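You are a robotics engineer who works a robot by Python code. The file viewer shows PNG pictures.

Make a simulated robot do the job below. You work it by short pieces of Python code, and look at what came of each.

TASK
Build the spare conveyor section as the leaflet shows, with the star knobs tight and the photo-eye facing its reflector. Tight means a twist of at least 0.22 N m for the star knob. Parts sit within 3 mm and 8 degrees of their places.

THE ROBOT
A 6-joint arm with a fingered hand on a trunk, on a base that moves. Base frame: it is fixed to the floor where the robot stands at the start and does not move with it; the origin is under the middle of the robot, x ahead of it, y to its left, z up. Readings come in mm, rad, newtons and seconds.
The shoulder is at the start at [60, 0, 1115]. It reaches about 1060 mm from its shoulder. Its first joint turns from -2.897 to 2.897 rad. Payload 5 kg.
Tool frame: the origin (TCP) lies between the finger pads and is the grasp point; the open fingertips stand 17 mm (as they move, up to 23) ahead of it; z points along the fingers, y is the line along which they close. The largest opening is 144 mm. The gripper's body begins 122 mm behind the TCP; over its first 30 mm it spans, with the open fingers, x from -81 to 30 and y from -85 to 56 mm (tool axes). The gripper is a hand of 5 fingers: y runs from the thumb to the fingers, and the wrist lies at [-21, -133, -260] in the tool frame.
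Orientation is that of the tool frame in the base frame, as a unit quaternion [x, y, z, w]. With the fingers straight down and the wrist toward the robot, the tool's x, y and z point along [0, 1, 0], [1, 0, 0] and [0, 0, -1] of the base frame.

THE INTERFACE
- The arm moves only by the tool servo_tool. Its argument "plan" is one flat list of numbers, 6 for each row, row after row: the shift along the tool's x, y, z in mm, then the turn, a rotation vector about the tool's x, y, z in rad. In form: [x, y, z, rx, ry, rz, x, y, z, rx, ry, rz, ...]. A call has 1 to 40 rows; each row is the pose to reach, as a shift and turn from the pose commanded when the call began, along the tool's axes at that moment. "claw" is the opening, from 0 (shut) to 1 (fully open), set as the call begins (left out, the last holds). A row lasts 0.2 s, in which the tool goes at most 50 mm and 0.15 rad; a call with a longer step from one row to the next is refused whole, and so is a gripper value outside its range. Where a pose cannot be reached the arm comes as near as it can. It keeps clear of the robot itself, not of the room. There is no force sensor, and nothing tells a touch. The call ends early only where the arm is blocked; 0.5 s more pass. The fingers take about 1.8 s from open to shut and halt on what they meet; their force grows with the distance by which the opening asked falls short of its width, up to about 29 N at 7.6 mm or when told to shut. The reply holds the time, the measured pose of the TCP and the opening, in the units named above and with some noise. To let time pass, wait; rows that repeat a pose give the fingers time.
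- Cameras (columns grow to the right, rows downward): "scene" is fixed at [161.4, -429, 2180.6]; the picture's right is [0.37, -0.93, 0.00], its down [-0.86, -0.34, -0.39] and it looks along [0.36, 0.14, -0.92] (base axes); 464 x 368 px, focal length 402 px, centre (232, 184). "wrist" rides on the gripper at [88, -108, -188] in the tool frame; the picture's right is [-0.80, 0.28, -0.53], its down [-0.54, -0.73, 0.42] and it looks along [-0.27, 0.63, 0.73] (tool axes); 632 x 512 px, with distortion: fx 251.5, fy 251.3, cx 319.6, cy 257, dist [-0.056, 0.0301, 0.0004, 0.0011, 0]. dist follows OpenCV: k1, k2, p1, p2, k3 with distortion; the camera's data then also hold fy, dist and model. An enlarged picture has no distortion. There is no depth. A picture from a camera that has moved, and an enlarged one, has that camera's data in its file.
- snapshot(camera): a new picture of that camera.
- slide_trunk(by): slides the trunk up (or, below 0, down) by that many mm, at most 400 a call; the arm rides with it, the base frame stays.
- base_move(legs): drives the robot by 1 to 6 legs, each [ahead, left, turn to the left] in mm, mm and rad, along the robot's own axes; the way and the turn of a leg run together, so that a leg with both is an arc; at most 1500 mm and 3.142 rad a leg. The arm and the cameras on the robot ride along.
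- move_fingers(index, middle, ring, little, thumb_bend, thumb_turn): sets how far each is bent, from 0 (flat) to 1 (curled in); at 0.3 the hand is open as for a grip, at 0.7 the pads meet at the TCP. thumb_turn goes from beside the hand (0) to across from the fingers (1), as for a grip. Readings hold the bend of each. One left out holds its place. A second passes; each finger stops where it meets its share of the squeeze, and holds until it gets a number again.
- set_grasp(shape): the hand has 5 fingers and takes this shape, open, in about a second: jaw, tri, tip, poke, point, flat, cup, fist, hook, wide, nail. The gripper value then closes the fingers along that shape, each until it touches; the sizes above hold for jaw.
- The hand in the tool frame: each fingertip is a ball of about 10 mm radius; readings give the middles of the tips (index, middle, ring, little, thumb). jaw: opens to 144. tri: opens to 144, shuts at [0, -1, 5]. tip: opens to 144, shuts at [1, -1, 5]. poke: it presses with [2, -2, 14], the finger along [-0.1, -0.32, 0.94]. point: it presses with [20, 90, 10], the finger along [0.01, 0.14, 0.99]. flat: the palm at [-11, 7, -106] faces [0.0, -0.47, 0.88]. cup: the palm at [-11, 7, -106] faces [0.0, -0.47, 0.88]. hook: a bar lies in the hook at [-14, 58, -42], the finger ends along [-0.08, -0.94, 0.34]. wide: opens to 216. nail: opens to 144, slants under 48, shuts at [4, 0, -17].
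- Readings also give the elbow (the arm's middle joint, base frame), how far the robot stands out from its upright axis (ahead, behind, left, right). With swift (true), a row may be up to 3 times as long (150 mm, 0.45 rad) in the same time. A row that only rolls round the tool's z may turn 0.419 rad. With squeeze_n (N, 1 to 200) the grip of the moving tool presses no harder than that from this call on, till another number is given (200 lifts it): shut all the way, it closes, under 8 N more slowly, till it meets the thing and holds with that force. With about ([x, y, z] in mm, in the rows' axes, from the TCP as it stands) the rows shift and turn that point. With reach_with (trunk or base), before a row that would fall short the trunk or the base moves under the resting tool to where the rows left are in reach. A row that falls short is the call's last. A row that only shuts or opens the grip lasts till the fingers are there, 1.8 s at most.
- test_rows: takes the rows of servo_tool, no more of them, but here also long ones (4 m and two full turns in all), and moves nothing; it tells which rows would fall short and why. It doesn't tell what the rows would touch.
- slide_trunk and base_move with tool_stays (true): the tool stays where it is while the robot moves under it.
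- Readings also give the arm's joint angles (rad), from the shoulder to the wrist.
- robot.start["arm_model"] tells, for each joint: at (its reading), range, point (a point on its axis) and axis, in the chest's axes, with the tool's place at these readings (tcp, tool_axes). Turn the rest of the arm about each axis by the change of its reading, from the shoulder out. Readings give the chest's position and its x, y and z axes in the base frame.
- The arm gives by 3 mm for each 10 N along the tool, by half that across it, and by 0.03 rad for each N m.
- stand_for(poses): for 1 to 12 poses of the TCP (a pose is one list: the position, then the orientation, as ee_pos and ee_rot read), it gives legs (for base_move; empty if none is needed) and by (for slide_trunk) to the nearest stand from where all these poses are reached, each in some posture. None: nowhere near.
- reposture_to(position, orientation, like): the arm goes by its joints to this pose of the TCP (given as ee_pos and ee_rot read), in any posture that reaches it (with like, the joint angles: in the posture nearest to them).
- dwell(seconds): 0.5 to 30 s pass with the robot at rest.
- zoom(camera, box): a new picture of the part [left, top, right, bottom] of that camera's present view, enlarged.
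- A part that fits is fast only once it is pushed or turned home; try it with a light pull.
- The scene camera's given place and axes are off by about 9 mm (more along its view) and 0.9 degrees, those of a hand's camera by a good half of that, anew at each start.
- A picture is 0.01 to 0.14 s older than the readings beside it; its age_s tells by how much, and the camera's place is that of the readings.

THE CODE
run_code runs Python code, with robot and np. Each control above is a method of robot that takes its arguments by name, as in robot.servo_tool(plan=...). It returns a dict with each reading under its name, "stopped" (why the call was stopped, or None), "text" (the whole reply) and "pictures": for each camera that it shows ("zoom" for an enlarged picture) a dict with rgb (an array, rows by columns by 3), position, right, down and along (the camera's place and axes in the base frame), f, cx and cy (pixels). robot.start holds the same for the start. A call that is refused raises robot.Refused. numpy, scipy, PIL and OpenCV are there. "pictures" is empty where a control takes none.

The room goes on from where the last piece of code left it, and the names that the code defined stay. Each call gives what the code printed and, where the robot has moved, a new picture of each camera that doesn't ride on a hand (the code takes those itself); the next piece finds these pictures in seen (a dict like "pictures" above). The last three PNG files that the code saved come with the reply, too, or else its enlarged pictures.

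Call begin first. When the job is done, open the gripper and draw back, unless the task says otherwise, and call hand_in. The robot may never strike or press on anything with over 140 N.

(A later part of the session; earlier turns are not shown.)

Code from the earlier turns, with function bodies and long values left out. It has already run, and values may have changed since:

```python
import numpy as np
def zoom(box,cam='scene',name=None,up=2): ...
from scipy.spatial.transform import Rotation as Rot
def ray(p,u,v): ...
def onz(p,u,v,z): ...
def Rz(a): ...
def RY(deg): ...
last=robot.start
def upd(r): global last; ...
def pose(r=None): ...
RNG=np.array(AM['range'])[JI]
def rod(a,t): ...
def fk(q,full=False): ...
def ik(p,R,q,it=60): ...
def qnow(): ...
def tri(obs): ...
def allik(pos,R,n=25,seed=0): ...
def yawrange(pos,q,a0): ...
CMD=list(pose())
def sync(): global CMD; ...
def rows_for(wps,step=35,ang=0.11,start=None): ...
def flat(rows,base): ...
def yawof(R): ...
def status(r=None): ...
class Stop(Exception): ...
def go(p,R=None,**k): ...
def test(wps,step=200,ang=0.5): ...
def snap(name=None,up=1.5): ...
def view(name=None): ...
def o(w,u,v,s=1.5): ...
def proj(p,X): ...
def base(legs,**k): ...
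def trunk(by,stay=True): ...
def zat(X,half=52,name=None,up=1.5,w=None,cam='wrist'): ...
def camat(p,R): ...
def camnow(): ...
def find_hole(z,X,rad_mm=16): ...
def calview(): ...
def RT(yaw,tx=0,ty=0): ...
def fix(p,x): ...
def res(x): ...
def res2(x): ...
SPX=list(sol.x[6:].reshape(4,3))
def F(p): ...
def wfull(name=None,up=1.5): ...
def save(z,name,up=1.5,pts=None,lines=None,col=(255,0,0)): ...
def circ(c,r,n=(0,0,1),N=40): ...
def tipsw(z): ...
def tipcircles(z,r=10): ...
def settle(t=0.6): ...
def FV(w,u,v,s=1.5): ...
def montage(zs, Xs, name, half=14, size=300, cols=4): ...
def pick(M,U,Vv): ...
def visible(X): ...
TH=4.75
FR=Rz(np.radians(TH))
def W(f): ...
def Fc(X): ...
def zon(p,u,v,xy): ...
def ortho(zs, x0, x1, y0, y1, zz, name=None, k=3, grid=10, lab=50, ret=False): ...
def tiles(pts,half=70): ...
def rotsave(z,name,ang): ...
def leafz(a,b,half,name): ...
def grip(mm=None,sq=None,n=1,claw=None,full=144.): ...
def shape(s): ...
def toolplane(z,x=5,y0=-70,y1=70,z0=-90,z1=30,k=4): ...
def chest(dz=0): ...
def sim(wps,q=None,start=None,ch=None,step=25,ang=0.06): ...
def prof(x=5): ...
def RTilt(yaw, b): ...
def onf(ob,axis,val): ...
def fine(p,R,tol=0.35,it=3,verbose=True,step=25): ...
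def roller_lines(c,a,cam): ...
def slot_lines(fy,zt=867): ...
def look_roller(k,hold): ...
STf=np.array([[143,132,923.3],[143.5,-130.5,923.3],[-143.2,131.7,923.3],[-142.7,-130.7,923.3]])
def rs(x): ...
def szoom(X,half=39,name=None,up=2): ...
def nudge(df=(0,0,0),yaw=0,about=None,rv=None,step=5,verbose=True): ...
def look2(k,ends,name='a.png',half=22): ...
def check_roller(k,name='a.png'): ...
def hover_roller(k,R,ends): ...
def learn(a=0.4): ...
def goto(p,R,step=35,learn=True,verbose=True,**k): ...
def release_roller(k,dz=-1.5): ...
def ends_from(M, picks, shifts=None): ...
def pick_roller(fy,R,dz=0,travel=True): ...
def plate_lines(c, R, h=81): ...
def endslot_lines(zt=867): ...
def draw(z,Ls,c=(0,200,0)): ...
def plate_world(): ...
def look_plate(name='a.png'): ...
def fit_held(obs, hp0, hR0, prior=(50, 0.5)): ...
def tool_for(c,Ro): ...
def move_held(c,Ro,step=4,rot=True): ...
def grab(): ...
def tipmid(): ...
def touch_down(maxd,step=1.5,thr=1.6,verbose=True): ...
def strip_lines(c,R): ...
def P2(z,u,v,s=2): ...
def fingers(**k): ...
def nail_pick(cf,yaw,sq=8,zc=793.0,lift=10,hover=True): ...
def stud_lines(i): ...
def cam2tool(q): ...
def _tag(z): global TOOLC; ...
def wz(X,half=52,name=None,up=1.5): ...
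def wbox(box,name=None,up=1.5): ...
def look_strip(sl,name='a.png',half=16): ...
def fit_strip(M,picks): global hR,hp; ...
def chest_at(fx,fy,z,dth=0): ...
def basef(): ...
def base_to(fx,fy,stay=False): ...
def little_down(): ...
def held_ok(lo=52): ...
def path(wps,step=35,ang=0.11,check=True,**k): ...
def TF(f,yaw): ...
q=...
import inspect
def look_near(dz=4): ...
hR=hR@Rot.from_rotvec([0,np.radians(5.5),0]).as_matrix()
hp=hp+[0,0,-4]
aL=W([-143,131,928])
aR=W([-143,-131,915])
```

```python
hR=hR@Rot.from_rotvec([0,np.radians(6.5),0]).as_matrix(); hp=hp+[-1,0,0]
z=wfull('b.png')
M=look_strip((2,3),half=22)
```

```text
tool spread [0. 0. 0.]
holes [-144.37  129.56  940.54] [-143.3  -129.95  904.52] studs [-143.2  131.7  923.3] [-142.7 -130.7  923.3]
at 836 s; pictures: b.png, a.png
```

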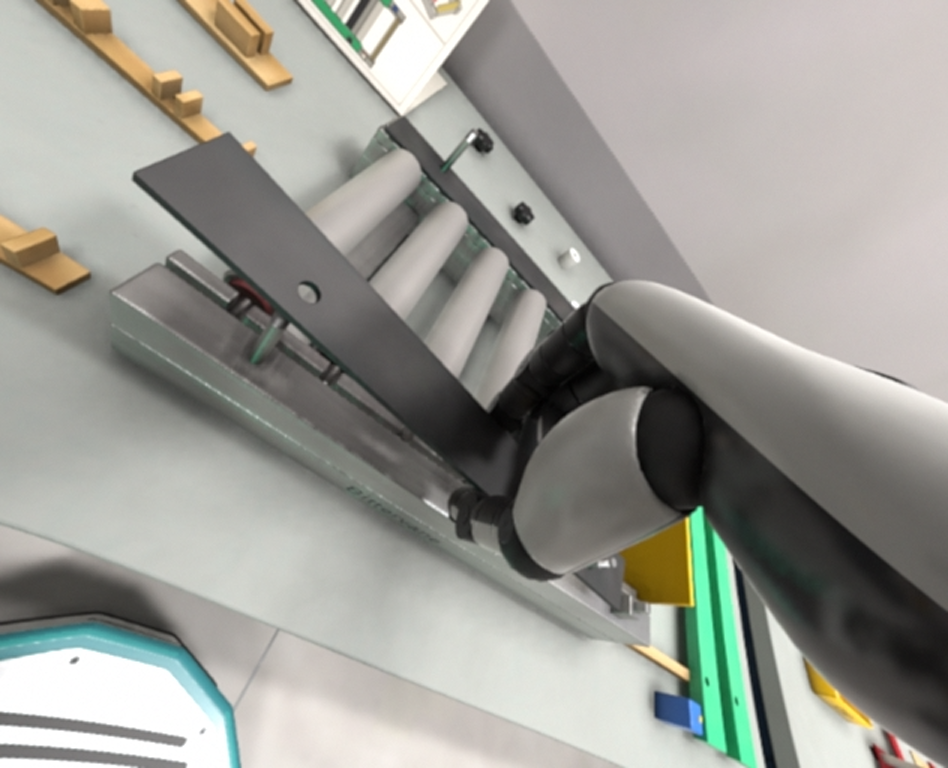

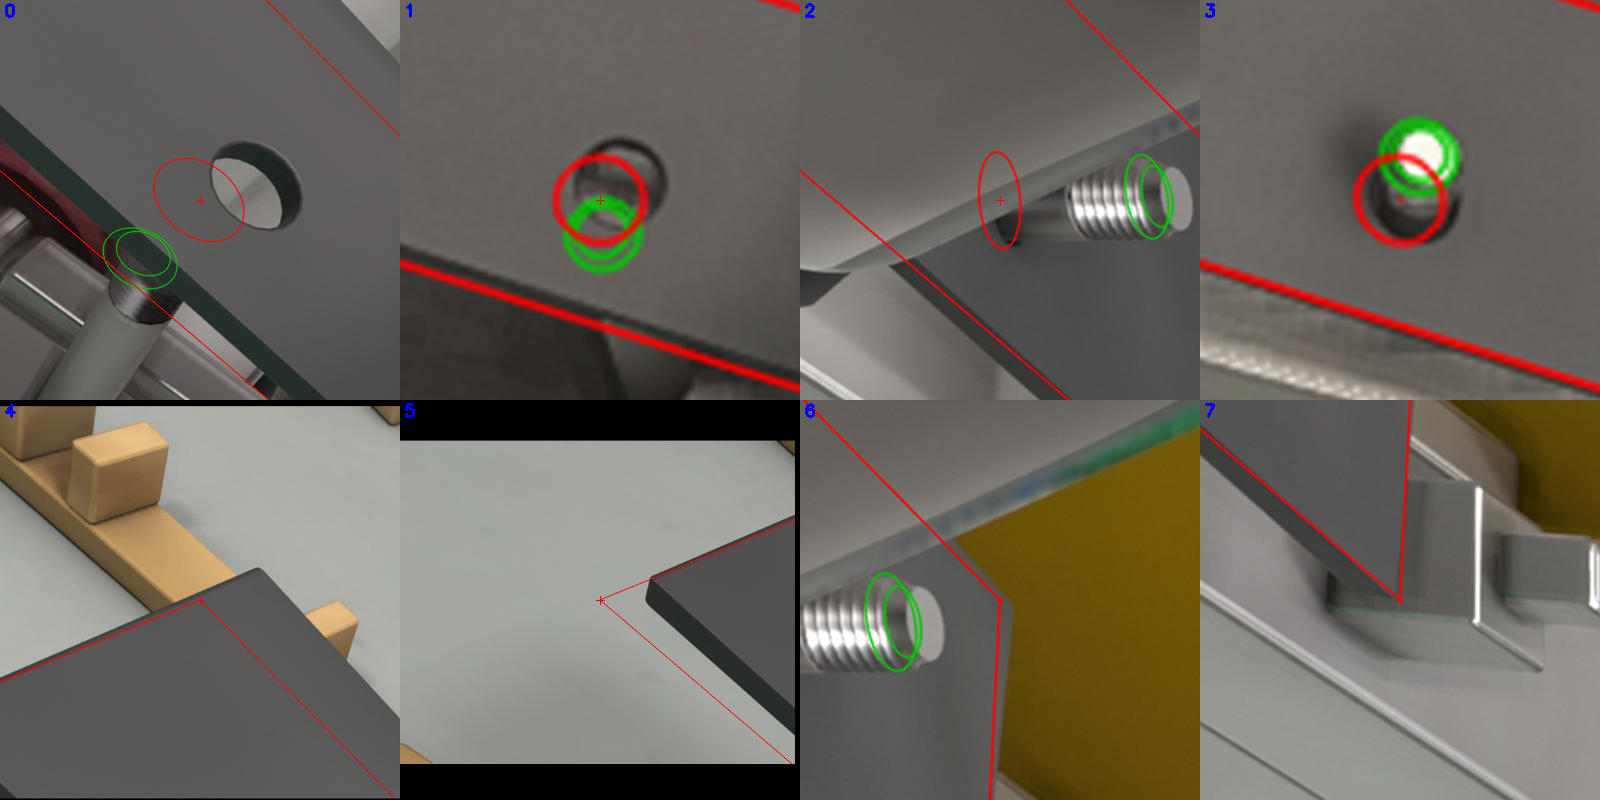

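```python
H=fit_strip(M,[(256,185),(620,183),(1415,201),(260,568),(651,577),(1013,606)])
# stud tops seen in the same pictures
o=[pick(M,1177,200),pick(M,1420,154)]
print(Fc(tri(o)[0]) if isinstance(tri(o),tuple) else Fc(tri(o)))
print(np.degrees(Rot.from_matrix(pose()[1]@RY(TH).T).as_rotvec())@FR,(pose()[0]-CMD[0])@FR)
```

```text
res [-0.65  0.08  0.69 -0.67  0.6   0.03 -0.17 -0.2  -0.37  0.02 -0.2   0.2 ]
held [  1.51   3.51 -14.54] [-2.96 18.08  1.5 ]
holes [array([-142.46,  126.57,  945.76]), array([-142.78, -132.14,  904.36])] roll 3.0853425938128183
[-143.16 -130.73  925.6 ]
[-9.02 -0.19  0.94] [ 0.6   0.7  -0.74]
at 836 s; pictures: none, as the robot has not moved
```

```python
aR=W([-143,-131.5,904])
nudge([0,0,0],rv=[-1.5,0,0],about=aR,step=2)
nudge([0,0,0],rv=[-1.3,0,0],about=aR,step=2)
print(last['fingertips'])
M=look_strip((2,3),half=20)
```

```text
moved [-0.86 -0.73 -1.9 ] [-1.37  0.17  0.56] at [-139.63   -6.14  909.4 ] lag [-0.26 -0.2   0.65] w 30.3
moved [ 0.18 -0.22 -3.9 ] [-1.62  0.21 -0.01] at [-139.44   -6.35  905.5 ] lag [-0.08 -0.49 -0.4 ] w 30.3
[[0.9, 23.2, 5.3], [-12.0, -3.5, -82.7], [-35.9, -14.5, -25.0], [-51.8, -9.9, -29.3], [0.1, -21.9, 2.7]]
tool spread [0. 0. 0.]
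holes [-143.75  129.02  932.96] [-142.14 -131.51  905.36] studs [-143.2  131.7  923.3] [-142.7 -130.7  923.3]
at 838 s; pictures: scene, a.png
```

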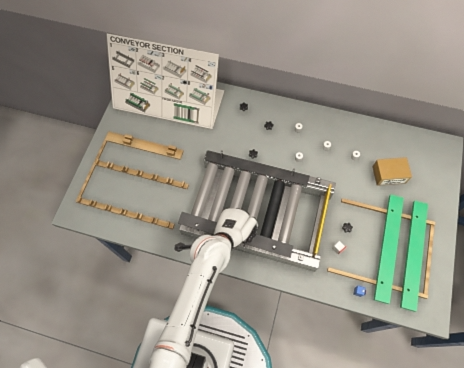

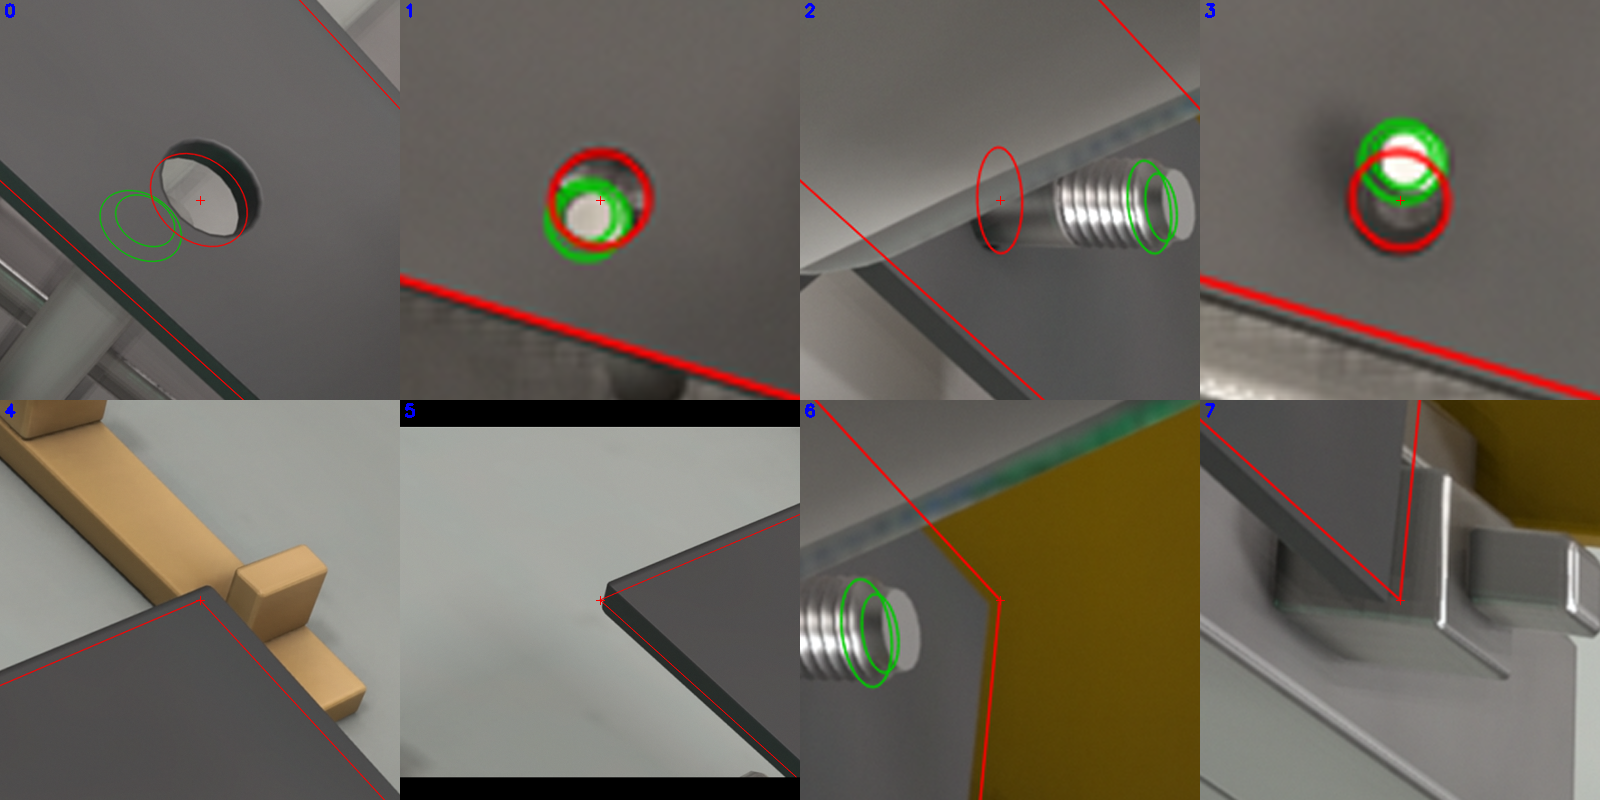

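```python
nudge([0.2,1.0,0],rv=[-1.2,0,0],about=aR,step=2)
M=look_near(0)
```

```text
moved [ 0.16  0.69 -3.4 ] [-1.15 -0.31 -0.12] at [-139.29   -5.66  902.1 ] lag [-0.12 -0.81 -1.17] w 30.2
at 839 s; pictures: scene, a.png
```

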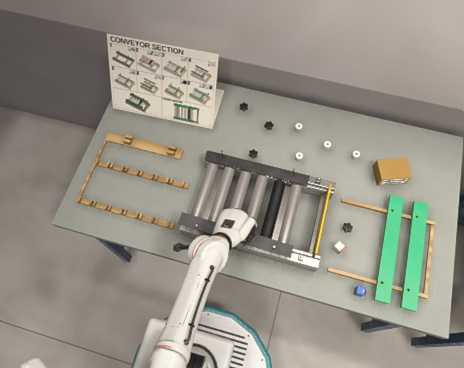

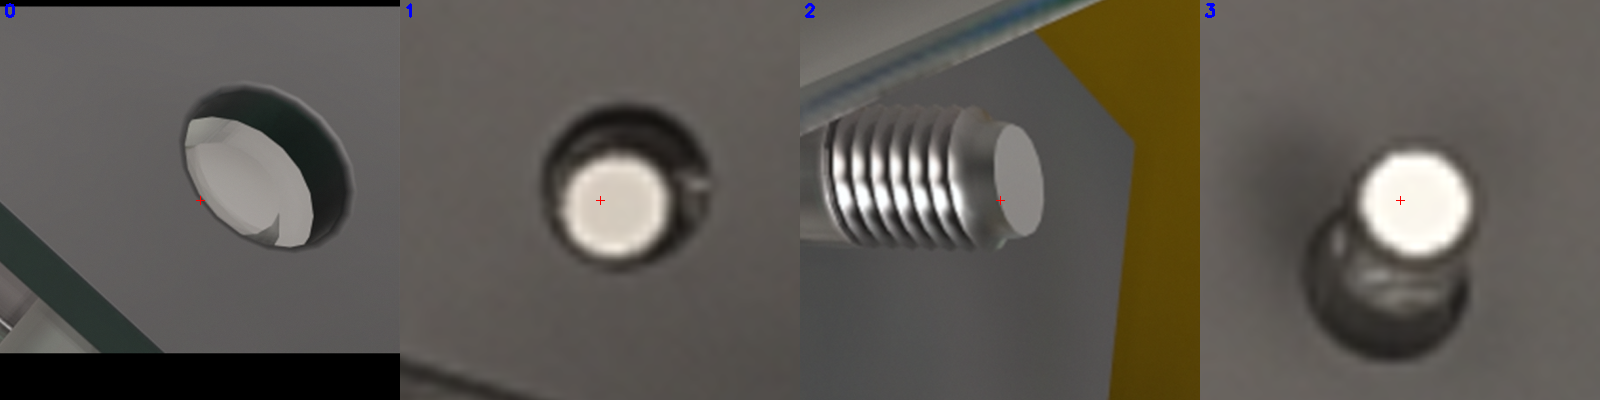

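```python
nudge([0,0,0],rv=[-0.8,0,0],about=aR,step=2)
nudge([0,0,-1.5],step=2)
M=look_near(0)
```

```text
moved [ 0.17 -0.42 -1.1 ] [-0.81  0.01 -0.08] at [-139.12   -6.08  901.  ] lag [ 0.04 -1.21 -0.5 ] w 30.0
moved [ 0.58  0.96 -1.3 ] [0. 0. 0.] at [-138.54   -5.12  899.7 ] lag [ 0.62 -0.25 -0.3 ] w 30.1
at 841 s; pictures: scene, a.png
```

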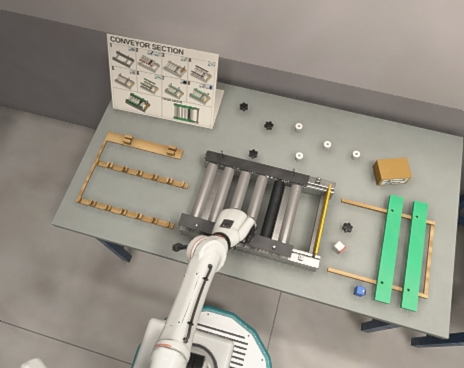

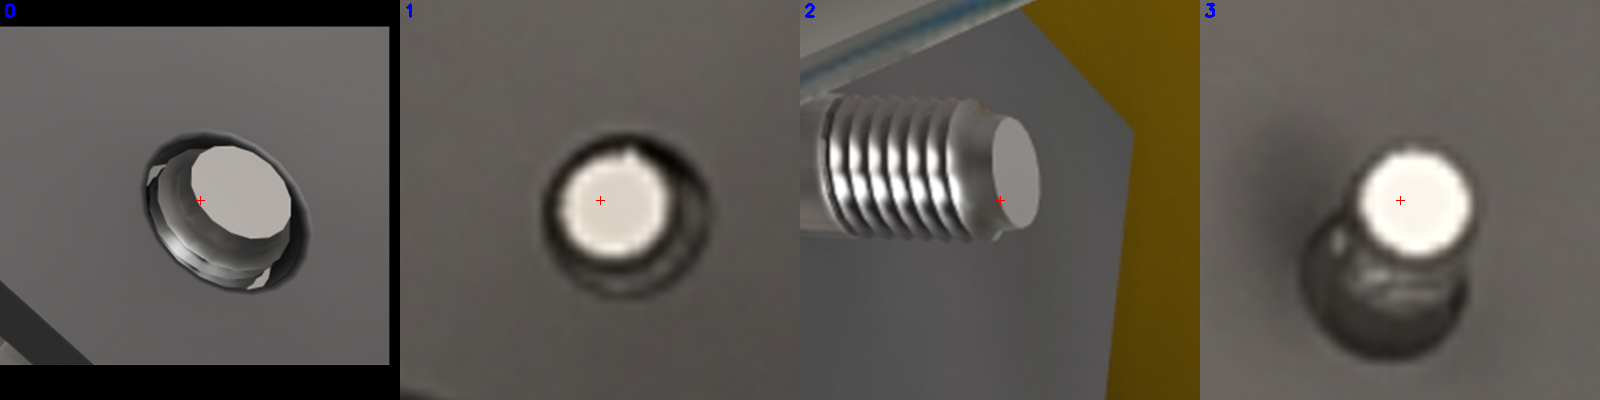

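```python
nudge([0,0.4,-1.5],step=2)
nudge([0,0,-1.5],step=2)
nudge([0,0,-1.5],step=2)
print(last['fingertips'])
M=look_near(6)
```

```text
moved [ 0.13  0.39 -1.4 ] [-0.08  0.08 -0.01] at [-138.41   -4.73  898.3 ] lag [ 0.76 -0.26 -0.2 ] w 29.4
moved [ 0.76 -0.56 -0.2 ] [0. 0. 0.] at [-137.65   -5.3   898.1 ] lag [ 1.51 -0.83  1.1 ] w 29.2
moved [-0.82  0.97 -2.8 ] [0. 0. 0.] at [-138.47   -4.33  895.3 ] lag [ 0.69  0.15 -0.2 ] w 28.9
[[0.9, 22.5, 4.0], [-12.0, -3.5, -82.7], [-35.9, -14.5, -25.0], [-51.8, -9.9, -29.3], [-1.6, -21.2, 2.8]]
at 844 s; pictures: scene, a.png
```

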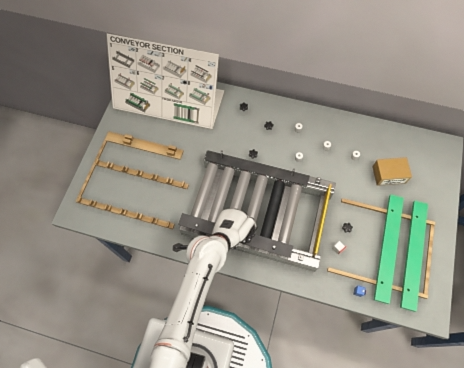

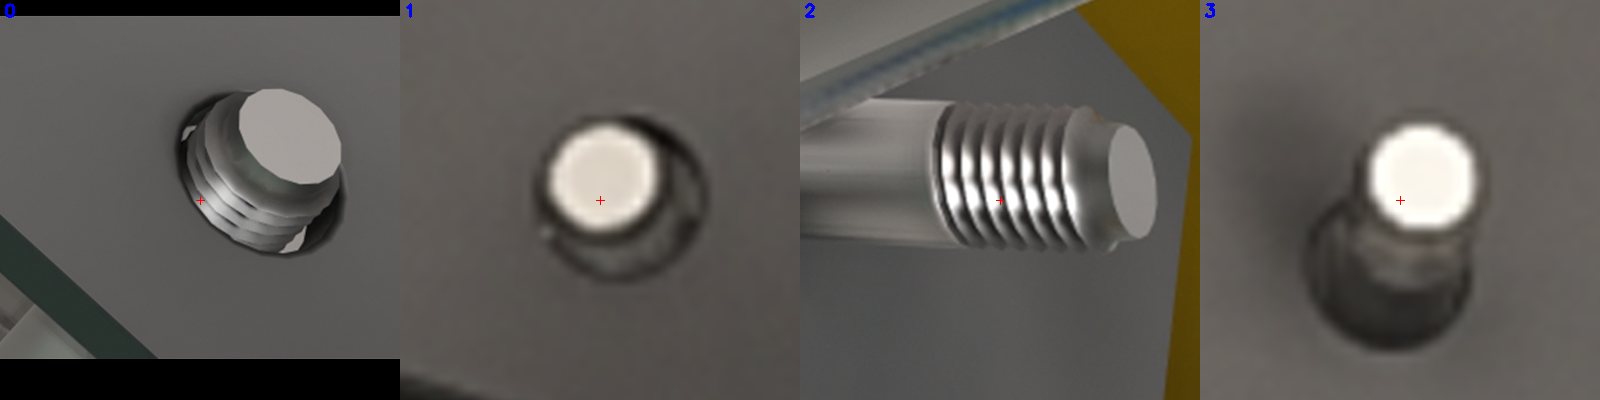

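```python
aL=W([-143,131,919])
nudge([0,0.3,0.5],rv=[-1.0,0,0],about=aL,step=2)
nudge([0,0,0.5],rv=[-1.0,0,0],about=aL,step=2)
print(last['fingertips'])
M=look_near(6)
```

```text
moved [-0.76 -1.84  3.9 ] [-0.66 -0.15 -0.06] at [-139.23   -6.17  899.2 ] lag [-0.07 -1.61  0.83] w 28.9
moved [-0.22  1.02  2.4 ] [-1.14  0.2  -0.02] at [-139.44   -5.15  901.6 ] lag [-0.28 -0.25  0.36] w 28.8
[[0.9, 22.5, 4.0], [-12.0, -3.5, -82.7], [-35.9, -14.5, -25.0], [-51.8, -9.9, -29.3], [-0.5, -21.5, 2.1]]
at 847 s; pictures: scene, a.png
```

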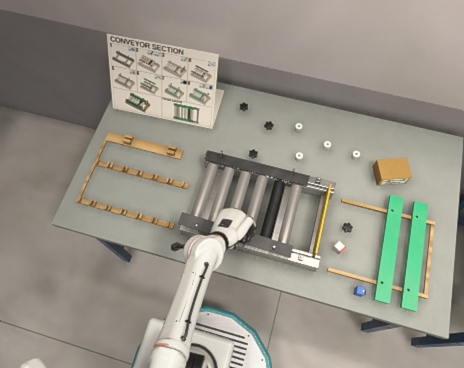

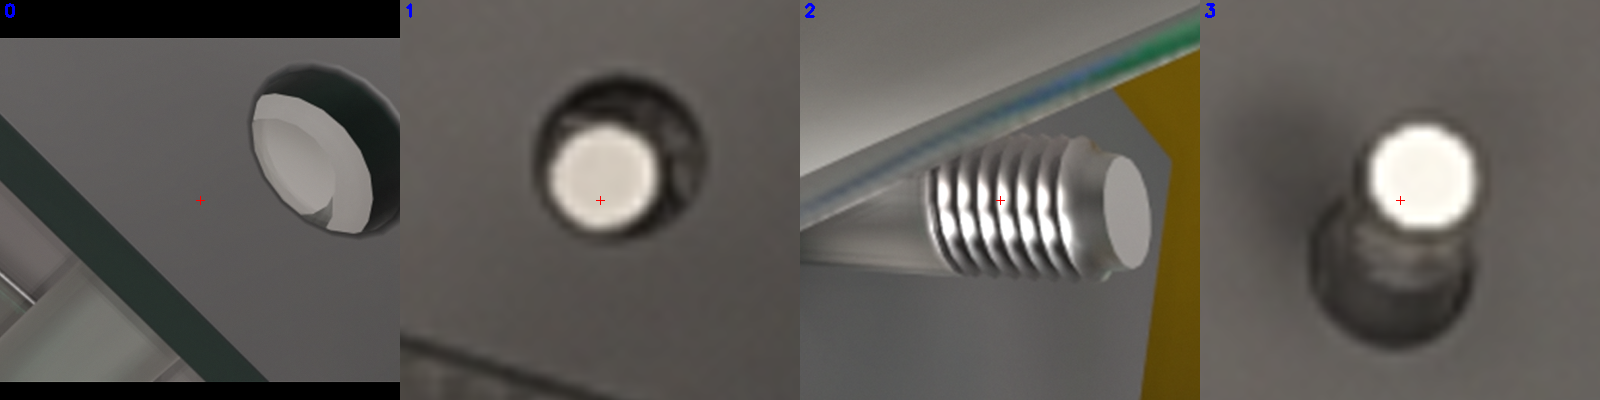

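```python
nudge([0,1.3,0],step=2)
nudge([0,0,-3],step=1.5)
nudge([0,0,-3],step=1.5)
print(last['fingertips'])
M=look_near(6)
```

```text
moved [ 1.48  2.08 -0.6 ] [0. 0. 0.] at [-137.97   -3.07  901.  ] lag [ 1.2   0.54 -0.24] w 28.2
moved [-0.85 -0.53 -1.9 ] [0. 0. 0.] at [-138.81   -3.6   899.1 ] lag [0.35 0.01 0.86] w 28.2
moved [-0.18  0.22 -3.8 ] [0. 0. 0.] at [-139.     -3.38  895.3 ] lag [0.17 0.22 0.06] w 27.5
[[0.9, 22.5, 4.0], [-12.0, -3.5, -82.7], [-34.1, -22.4, -32.8], [-50.0, -16.5, -35.3], [-1.2, -20.7, 1.8]]
at 851 s; pictures: scene, a.png
```

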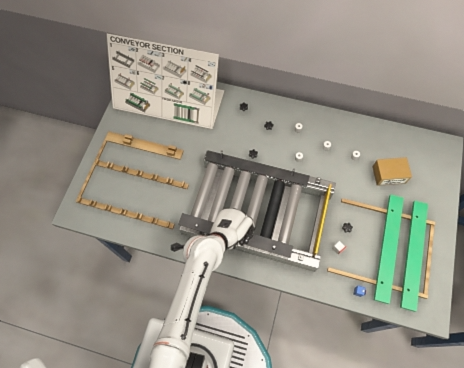

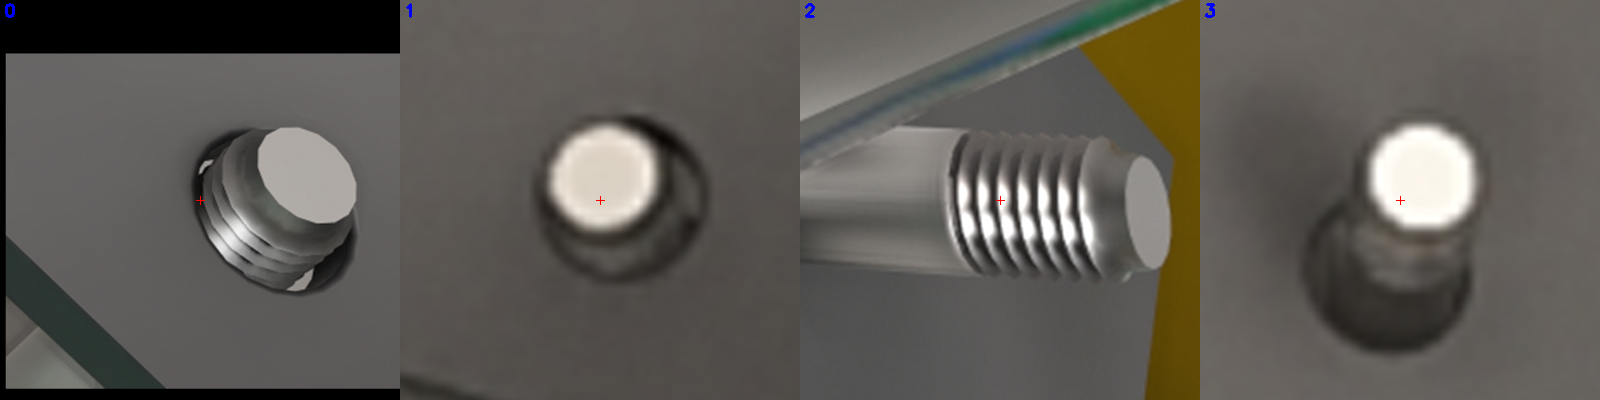

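```python
p,R=pose()
# first guess from the hole positions
hL=W([-143.3,130.6,919.5]);hRr=W([-142.7,-130.7,899])
x=(hL-hRr)/np.linalg.norm(hL-hRr); y=FR[:,0]; y=y-x*(x@y); y/=np.linalg.norm(y); Ro=np.c_[x,y,np.cross(x,y)]
c=(hL+hRr)/2+7*y; hp=R.T@(c-p); hR=R.T@Ro; print(hp)
z=wfull('b.png')
M=look_strip((2,3),half=20)
```

```text
[ -0.66   3.   -14.33]
tool spread [0. 0. 0.]
holes [-143.02  129.04  919.42] [-142.7  -132.16  898.9 ] studs [-143.2  131.7  923.3] [-142.7 -130.7  923.3]
at 851 s; pictures: b.png, a.png
```

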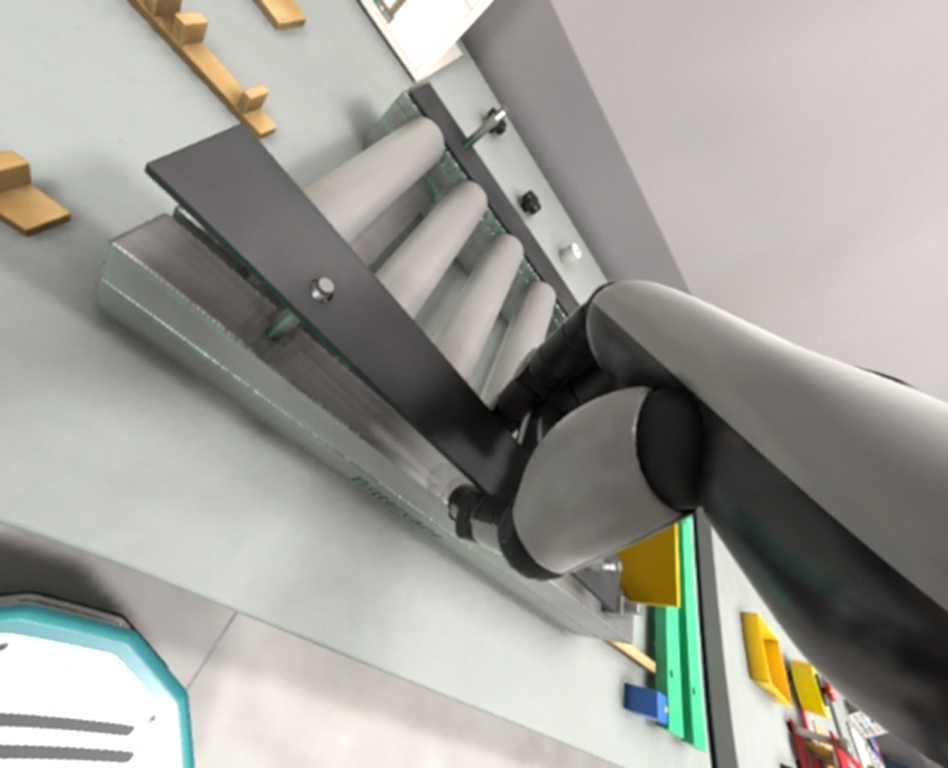

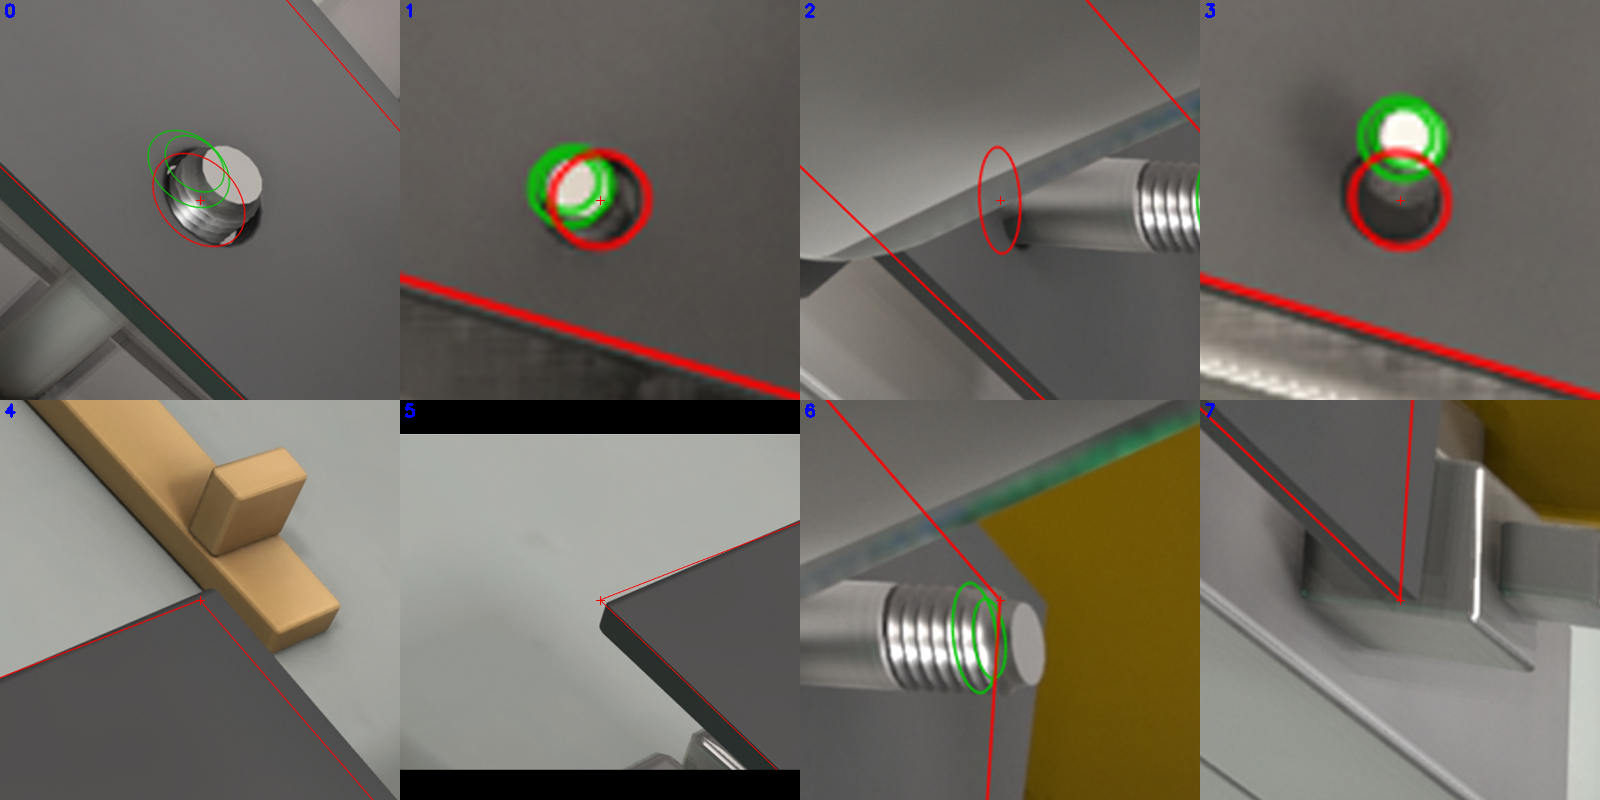

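```python
for w in (36,44,56):
    grip(w,sq=10,n=2)
M=look_near(6)
z=wfull('b.png')
```

```text
grip w 36.4 tips [[1.1, 25.2, 4.5], [-11.9, -4.9, -80.5], [-34.4, -23.8, -43.8], [-52.1, -22.6, -45.0], [-1.0, -25.2, 3.2]] bend [0.62, 0.99, 0.85, 0.83, 0.6, 1.0]
grip w 43.7 tips [[-0.2, 32.5, 6.6], [-10.8, -6.1, -67.1], [-35.1, -12.4, -75.5], [-51.0, -11.8, -87.3], [-0.2, -32.6, 4.5]] bend [0.57, 0.93, 0.94, 0.96, 0.57, 1.0]
grip w 54.0 tips [[-0.6, 38.8, 6.1], [-10.8, -6.1, -67.1], [-34.8, -9.4, -77.5], [-51.0, -11.8, -87.3], [-0.1, -39.8, 3.6]] bend [0.54, 0.93, 0.95, 0.96, 0.55, 1.0]
at 854 s; pictures: scene, a.png, b.png
```

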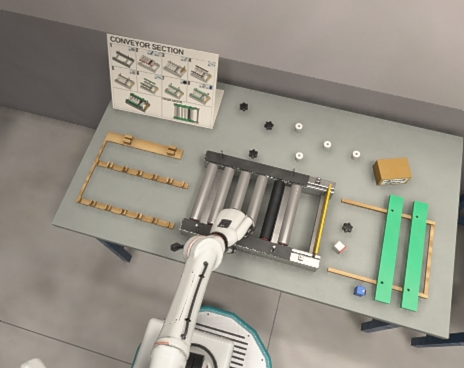

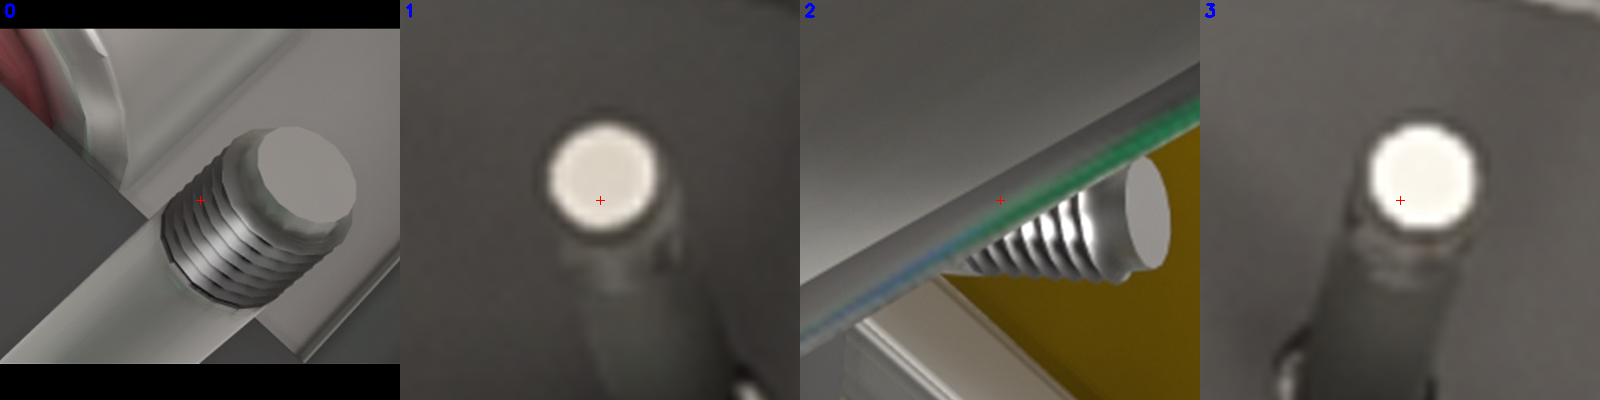

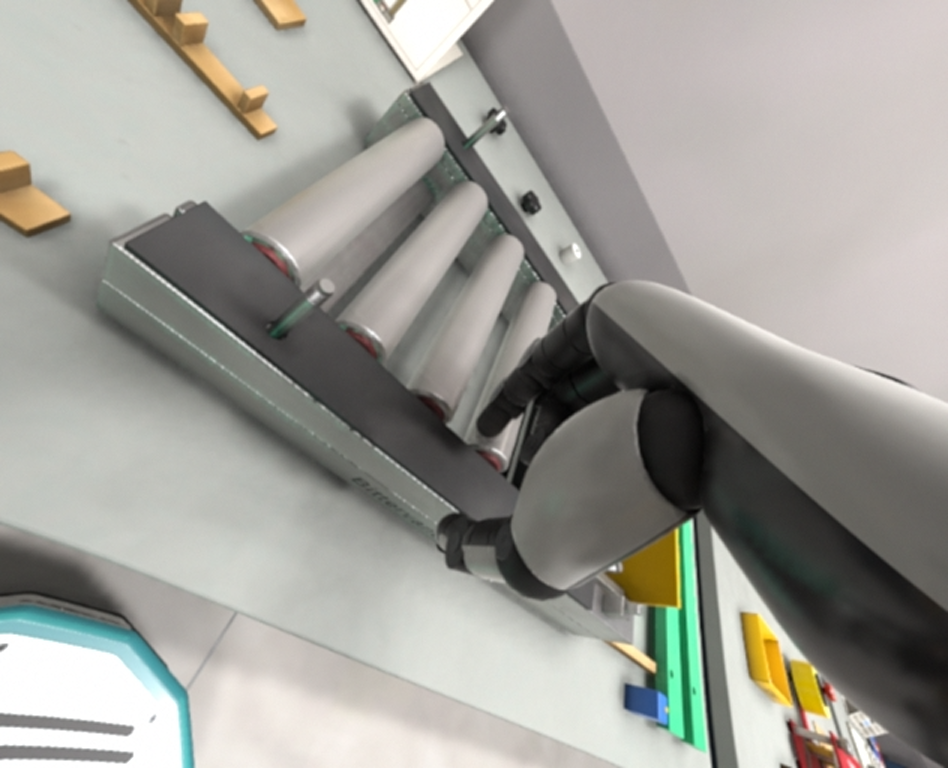

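```python
go(CMD[0]+[0,0,70],CMD[1],step=20)
goto(W([-120,-40,985]),RY(TH),step=25)
def strip_model(sgn,ztop=871):
    c=W([sgn*136,0.5,ztop]); R=RY(TH+(0 if sgn<0 else 180)); return strip_lines(c,R)
z=wfull('b.png')
pts=[W([-156.5,191,871]),W([-143,131.5,871]),W([-143,-130.6,871]),W([-156.5,-190,871])]
zs=[draw(wz(X,30),strip_model(-1),(255,0,0)) for X in pts]+[draw(szoom(X),strip_model(-1),(255,0,0)) for X in pts]
M=montage(zs,pts+pts,'a.png',half=25,size=400)
```

```text
t 855.2 p [ 482.2 -288.   964.9] yaw 5.9 err [-0.85  0.73 -0.34] [ 0.01 -0.14  0.04] w 54.2 q [-0.06 -0.42  2.27 -0.62  0.8  -0.01] chest z 957.4 
at [-120.88  -40.21  984.6 ] err [-0.88 -0.21 -0.4 ] rot [-0.09 -0.24  0.19] w 54.2 q [ 0.28 -0.35  2.16  0.02  0.83 -0.61]
at 857 s; pictures: scene, b.png, a.png
```

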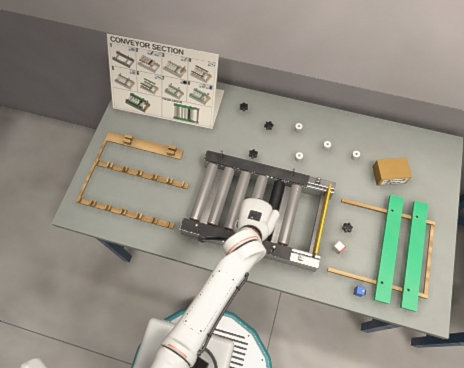

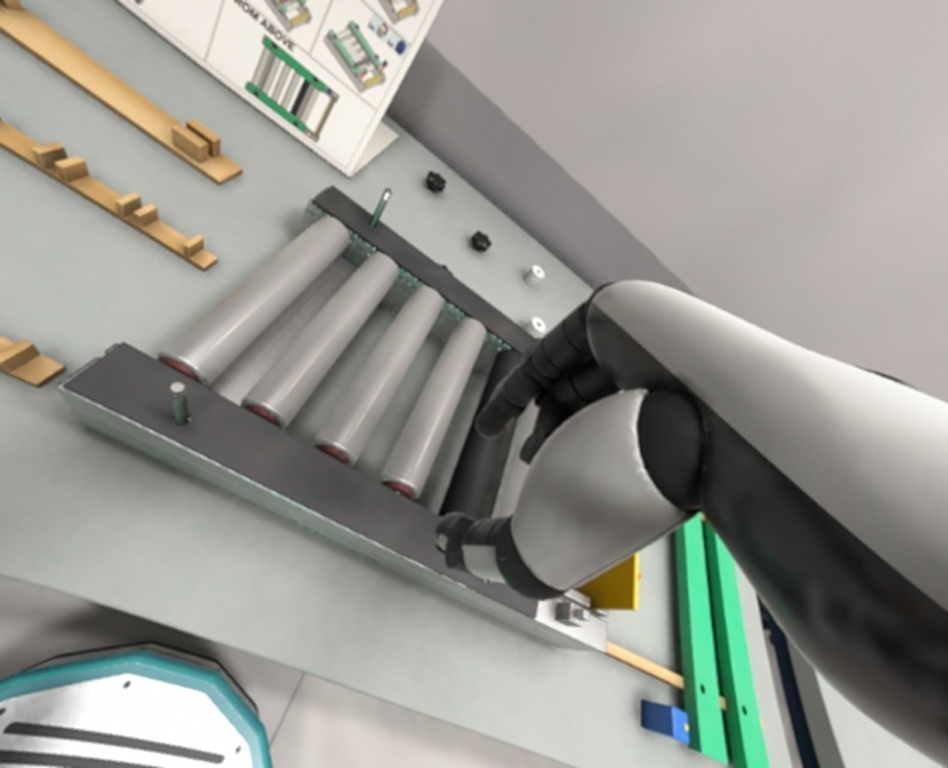

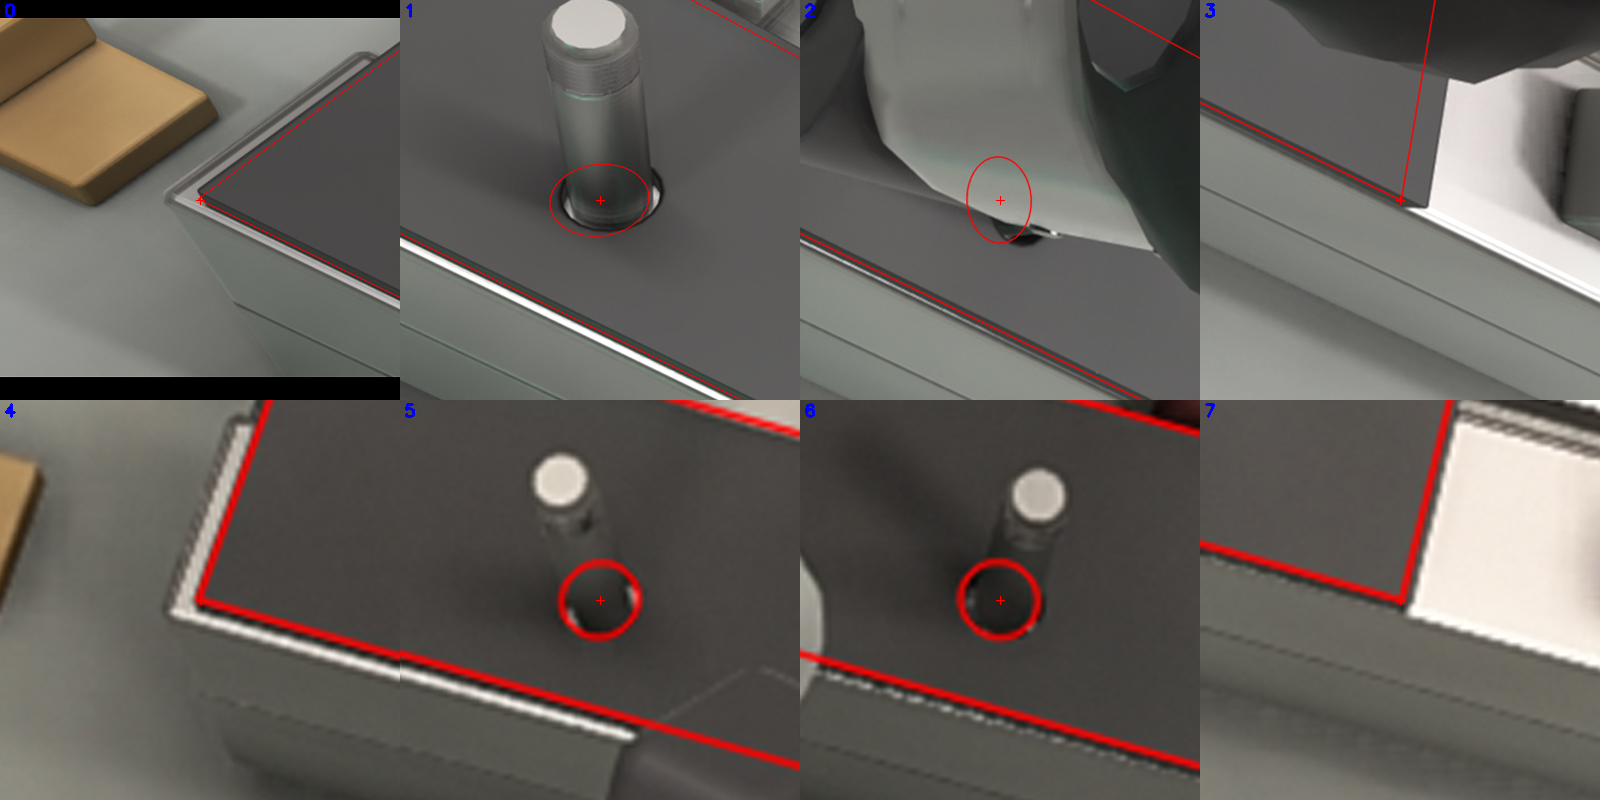

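```python
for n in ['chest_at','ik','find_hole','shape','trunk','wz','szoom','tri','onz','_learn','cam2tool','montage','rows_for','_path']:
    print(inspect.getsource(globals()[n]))
SPf=[Fc(np.array([x,y,826.])) for x,y in SPX];print(np.array(SPf))
print(robot.start['arm_model'])
```

```text
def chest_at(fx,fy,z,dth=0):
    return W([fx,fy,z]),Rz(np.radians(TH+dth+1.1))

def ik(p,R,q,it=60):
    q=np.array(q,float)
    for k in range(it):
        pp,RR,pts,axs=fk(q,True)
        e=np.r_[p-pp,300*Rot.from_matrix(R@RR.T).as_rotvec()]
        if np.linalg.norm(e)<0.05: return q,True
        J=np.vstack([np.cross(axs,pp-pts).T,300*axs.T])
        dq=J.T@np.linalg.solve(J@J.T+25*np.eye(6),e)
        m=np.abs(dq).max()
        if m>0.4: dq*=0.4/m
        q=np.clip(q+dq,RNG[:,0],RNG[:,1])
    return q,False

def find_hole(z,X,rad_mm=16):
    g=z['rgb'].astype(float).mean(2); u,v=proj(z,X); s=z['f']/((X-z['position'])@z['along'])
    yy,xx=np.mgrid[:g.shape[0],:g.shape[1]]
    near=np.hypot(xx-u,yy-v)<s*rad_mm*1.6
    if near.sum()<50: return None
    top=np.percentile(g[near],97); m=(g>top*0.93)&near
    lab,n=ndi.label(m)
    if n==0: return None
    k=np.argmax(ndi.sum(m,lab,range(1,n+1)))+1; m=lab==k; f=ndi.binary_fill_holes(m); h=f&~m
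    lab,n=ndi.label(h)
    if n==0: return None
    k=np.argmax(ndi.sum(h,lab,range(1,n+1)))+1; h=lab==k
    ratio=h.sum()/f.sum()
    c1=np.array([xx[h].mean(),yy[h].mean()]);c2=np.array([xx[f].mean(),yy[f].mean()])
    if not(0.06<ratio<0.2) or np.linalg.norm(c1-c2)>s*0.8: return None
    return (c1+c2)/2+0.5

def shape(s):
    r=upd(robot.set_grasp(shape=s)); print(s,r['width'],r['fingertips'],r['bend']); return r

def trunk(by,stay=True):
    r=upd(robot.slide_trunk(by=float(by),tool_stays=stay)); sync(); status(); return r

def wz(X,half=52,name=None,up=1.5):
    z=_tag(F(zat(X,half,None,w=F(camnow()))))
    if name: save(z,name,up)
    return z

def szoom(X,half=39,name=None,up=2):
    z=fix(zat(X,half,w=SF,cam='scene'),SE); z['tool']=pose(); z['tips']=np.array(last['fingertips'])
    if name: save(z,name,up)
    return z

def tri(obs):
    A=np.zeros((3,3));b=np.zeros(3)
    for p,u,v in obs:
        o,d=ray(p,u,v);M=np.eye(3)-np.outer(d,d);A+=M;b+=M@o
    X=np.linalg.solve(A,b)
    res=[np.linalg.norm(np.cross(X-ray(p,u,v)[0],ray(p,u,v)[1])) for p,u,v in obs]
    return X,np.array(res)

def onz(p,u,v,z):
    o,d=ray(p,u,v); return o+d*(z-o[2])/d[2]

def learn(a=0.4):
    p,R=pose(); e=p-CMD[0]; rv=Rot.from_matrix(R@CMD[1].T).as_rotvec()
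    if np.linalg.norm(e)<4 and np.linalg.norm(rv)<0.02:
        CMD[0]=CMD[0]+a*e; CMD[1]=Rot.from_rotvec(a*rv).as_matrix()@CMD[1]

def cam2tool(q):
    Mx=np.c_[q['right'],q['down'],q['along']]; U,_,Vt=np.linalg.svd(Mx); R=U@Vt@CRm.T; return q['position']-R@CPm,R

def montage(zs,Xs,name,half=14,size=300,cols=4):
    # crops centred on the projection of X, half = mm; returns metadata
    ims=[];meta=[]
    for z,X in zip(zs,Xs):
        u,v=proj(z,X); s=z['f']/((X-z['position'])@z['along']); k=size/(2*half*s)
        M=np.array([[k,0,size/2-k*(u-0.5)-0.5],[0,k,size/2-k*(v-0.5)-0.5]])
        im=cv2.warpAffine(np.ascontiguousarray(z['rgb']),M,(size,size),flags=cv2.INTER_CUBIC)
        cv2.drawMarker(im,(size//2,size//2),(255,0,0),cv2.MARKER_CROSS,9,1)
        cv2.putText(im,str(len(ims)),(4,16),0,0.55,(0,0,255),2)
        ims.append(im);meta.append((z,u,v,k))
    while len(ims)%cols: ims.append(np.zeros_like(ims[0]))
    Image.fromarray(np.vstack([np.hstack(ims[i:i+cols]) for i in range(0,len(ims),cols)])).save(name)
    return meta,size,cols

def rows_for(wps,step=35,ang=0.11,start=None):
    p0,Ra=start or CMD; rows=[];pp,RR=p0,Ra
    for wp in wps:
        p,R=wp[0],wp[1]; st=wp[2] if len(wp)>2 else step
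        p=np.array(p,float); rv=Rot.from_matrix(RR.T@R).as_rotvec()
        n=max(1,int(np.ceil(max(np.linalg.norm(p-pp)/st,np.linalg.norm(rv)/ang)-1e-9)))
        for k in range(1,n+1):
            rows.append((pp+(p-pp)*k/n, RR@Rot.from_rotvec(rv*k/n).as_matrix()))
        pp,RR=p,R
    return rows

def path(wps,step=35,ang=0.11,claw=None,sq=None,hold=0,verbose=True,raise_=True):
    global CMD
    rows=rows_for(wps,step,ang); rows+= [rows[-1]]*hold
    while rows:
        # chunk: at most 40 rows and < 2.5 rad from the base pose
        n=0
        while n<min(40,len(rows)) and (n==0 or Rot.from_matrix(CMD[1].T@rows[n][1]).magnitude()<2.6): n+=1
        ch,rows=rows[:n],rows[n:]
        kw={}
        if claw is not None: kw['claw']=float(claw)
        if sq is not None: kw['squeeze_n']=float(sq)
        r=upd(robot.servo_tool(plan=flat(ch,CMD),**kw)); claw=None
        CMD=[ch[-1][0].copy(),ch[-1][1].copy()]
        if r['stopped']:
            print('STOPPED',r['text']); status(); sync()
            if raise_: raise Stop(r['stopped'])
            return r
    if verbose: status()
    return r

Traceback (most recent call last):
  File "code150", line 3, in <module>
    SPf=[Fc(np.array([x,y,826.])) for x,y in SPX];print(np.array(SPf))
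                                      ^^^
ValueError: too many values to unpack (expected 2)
at 857 s; pictures: none, as the robot has not moved
```

```python
SPf=np.array([Fc(np.array(x,float)) for x in SPX]);print(SPf)
def reach(b,cz,f,yaw,q0=None):
    cp,cR=chest_at(b[0],b[1],cz); p=W(f);R=RY(TH+yaw)
    az=np.arctan2(f[1]-b[1],f[0]-b[0]-60)
    best=None
    for q in ([az,0,2,0,0.7,np.radians(yaw)-az],[az,0,2,0,0.7,-(np.radians(yaw)-az)],[az,0.3,1.5,1,1.2,0],[az,0.3,1.5,-1,1.2,0]) if q0 is None else [q0]:
        qq,ok=ik(cR.T@(p-cp),cR.T@R,np.array(q,float),it=150)
        if ok and abs(qq[3])<2.2 and qq[4]>0: return qq
    return None
print(chest(),RNG)
for b in [(-490,-400),(-490,-480),(-520,-400)]:
  for cz in (958,):
    print(b,cz)
    for f in list(SPf):
        print('  sp',[None if (q:=reach(b,cz,[f[0],f[1],821],y)) is None else q.round(2).tolist() for y in (30,90)])
    for f in STf:
        print('  st',[None if (q:=reach(b,cz,[f[0],f[1],z],90)) is None else q.round(2).tolist() for z in (890,980)])
```

```text
[[ 250.79 -136.94  826.04]
 [ 376.11 -107.01  826.04]
 [ 327.1  -229.57  826.04]
 [ 315.43 -341.92  826.04]]
(array([  -5.7, -306.2,  957.4]), array([[ 0.99, -0.1 ,  0.  ],
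       [ 0.1 ,  0.99,  0.  ],
       [-0.  , -0.  ,  1.  ]])) [[-2.86  2.86]
 [-1.47  2.06]
 [ 0.03  2.57]
 [-2.86  2.86]
 [-2.86  2.86]
 [-3.    3.  ]]
(-490, -400) 958
  sp [[-0.28, 0.56, 1.5, 0.17, 0.55, -0.59], [-0.16, 0.92, 0.89, 0.23, 1.51, -2.02]]
  sp [[-0.27, 1.0, 0.75, -0.03, 0.9, -0.58], None]
  sp [[-0.11, 0.72, 1.24, 0.23, 0.72, -0.85], None]
  sp [[0.06, 0.67, 1.32, 0.36, 0.77, -1.13], None]
  st [[-0.57, 0.9, 0.76, 0.19, 1.36, -1.52], [-0.57, 1.03, 0.3, 0.0, 1.72, -1.48]]
  st [[-0.2, 0.51, 1.39, 0.3, 1.39, -2.0], [-0.2, 0.48, 1.23, 0.18, 1.59, -1.94]]
  st [[-0.89, 0.22, 1.8, 0.42, 0.79, -1.27], [-0.89, 0.16, 1.66, 0.24, 1.0, -1.17]]
  st [[-0.39, -0.23, 2.3, 0.46, 1.1, -1.88], [-0.39, -0.31, 2.14, 0.29, 1.32, -1.77]]
(-490, -480) 958
  sp [[-0.4, 0.63, 1.37, -0.01, 0.57, -0.35], [-0.27, 1.01, 0.73, 0.22, 1.5, -1.88]]
  sp [[-0.37, 1.22, 0.34, -0.19, 1.09, -0.47], None]
  sp [[-0.23, 0.76, 1.16, 0.11, 0.71, -0.65], None]
  sp [[-0.06, 0.67, 1.32, 0.29, 0.71, -0.94], None]
  st [None, None]
  st [[-0.33, 0.58, 1.28, 0.3, 1.33, -1.85], [-0.33, 0.55, 1.11, 0.18, 1.54, -1.8]]
  st [[-0.98, 0.39, 1.57, 0.33, 0.8, -1.12], [-0.98, 0.34, 1.41, 0.17, 1.02, -1.04]]
  st [[-0.59, -0.12, 2.19, 0.5, 0.95, -1.67], [-0.59, -0.2, 2.04, 0.31, 1.17, -1.55]]
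(-520, -400) 958
  sp [[-0.26, 0.64, 1.37, 0.14, 0.6, -0.6], [-0.15, 1.08, 0.61, 0.16, 1.64, -2.0]]
  sp [None, None]
  sp [[-0.1, 0.81, 1.07, 0.18, 0.79, -0.84], None]
  sp [[0.06, 0.76, 1.17, 0.3, 0.83, -1.09], None]
  st [[-0.55, 1.08, 0.43, 0.11, 1.53, -1.52], None]
  st [[-0.19, 0.6, 1.25, 0.26, 1.45, -1.99], [-0.19, 0.58, 1.07, 0.15, 1.65, -1.95]]
  st [[-0.85, 0.27, 1.74, 0.42, 0.83, -1.32], [-0.85, 0.21, 1.59, 0.25, 1.04, -1.23]]
  st [[-0.36, -0.15, 2.23, 0.45, 1.12, -1.91], [-0.36, -0.23, 2.07, 0.29, 1.33, -1.81]]
at 857 s; pictures: none, as the robot has not moved
```

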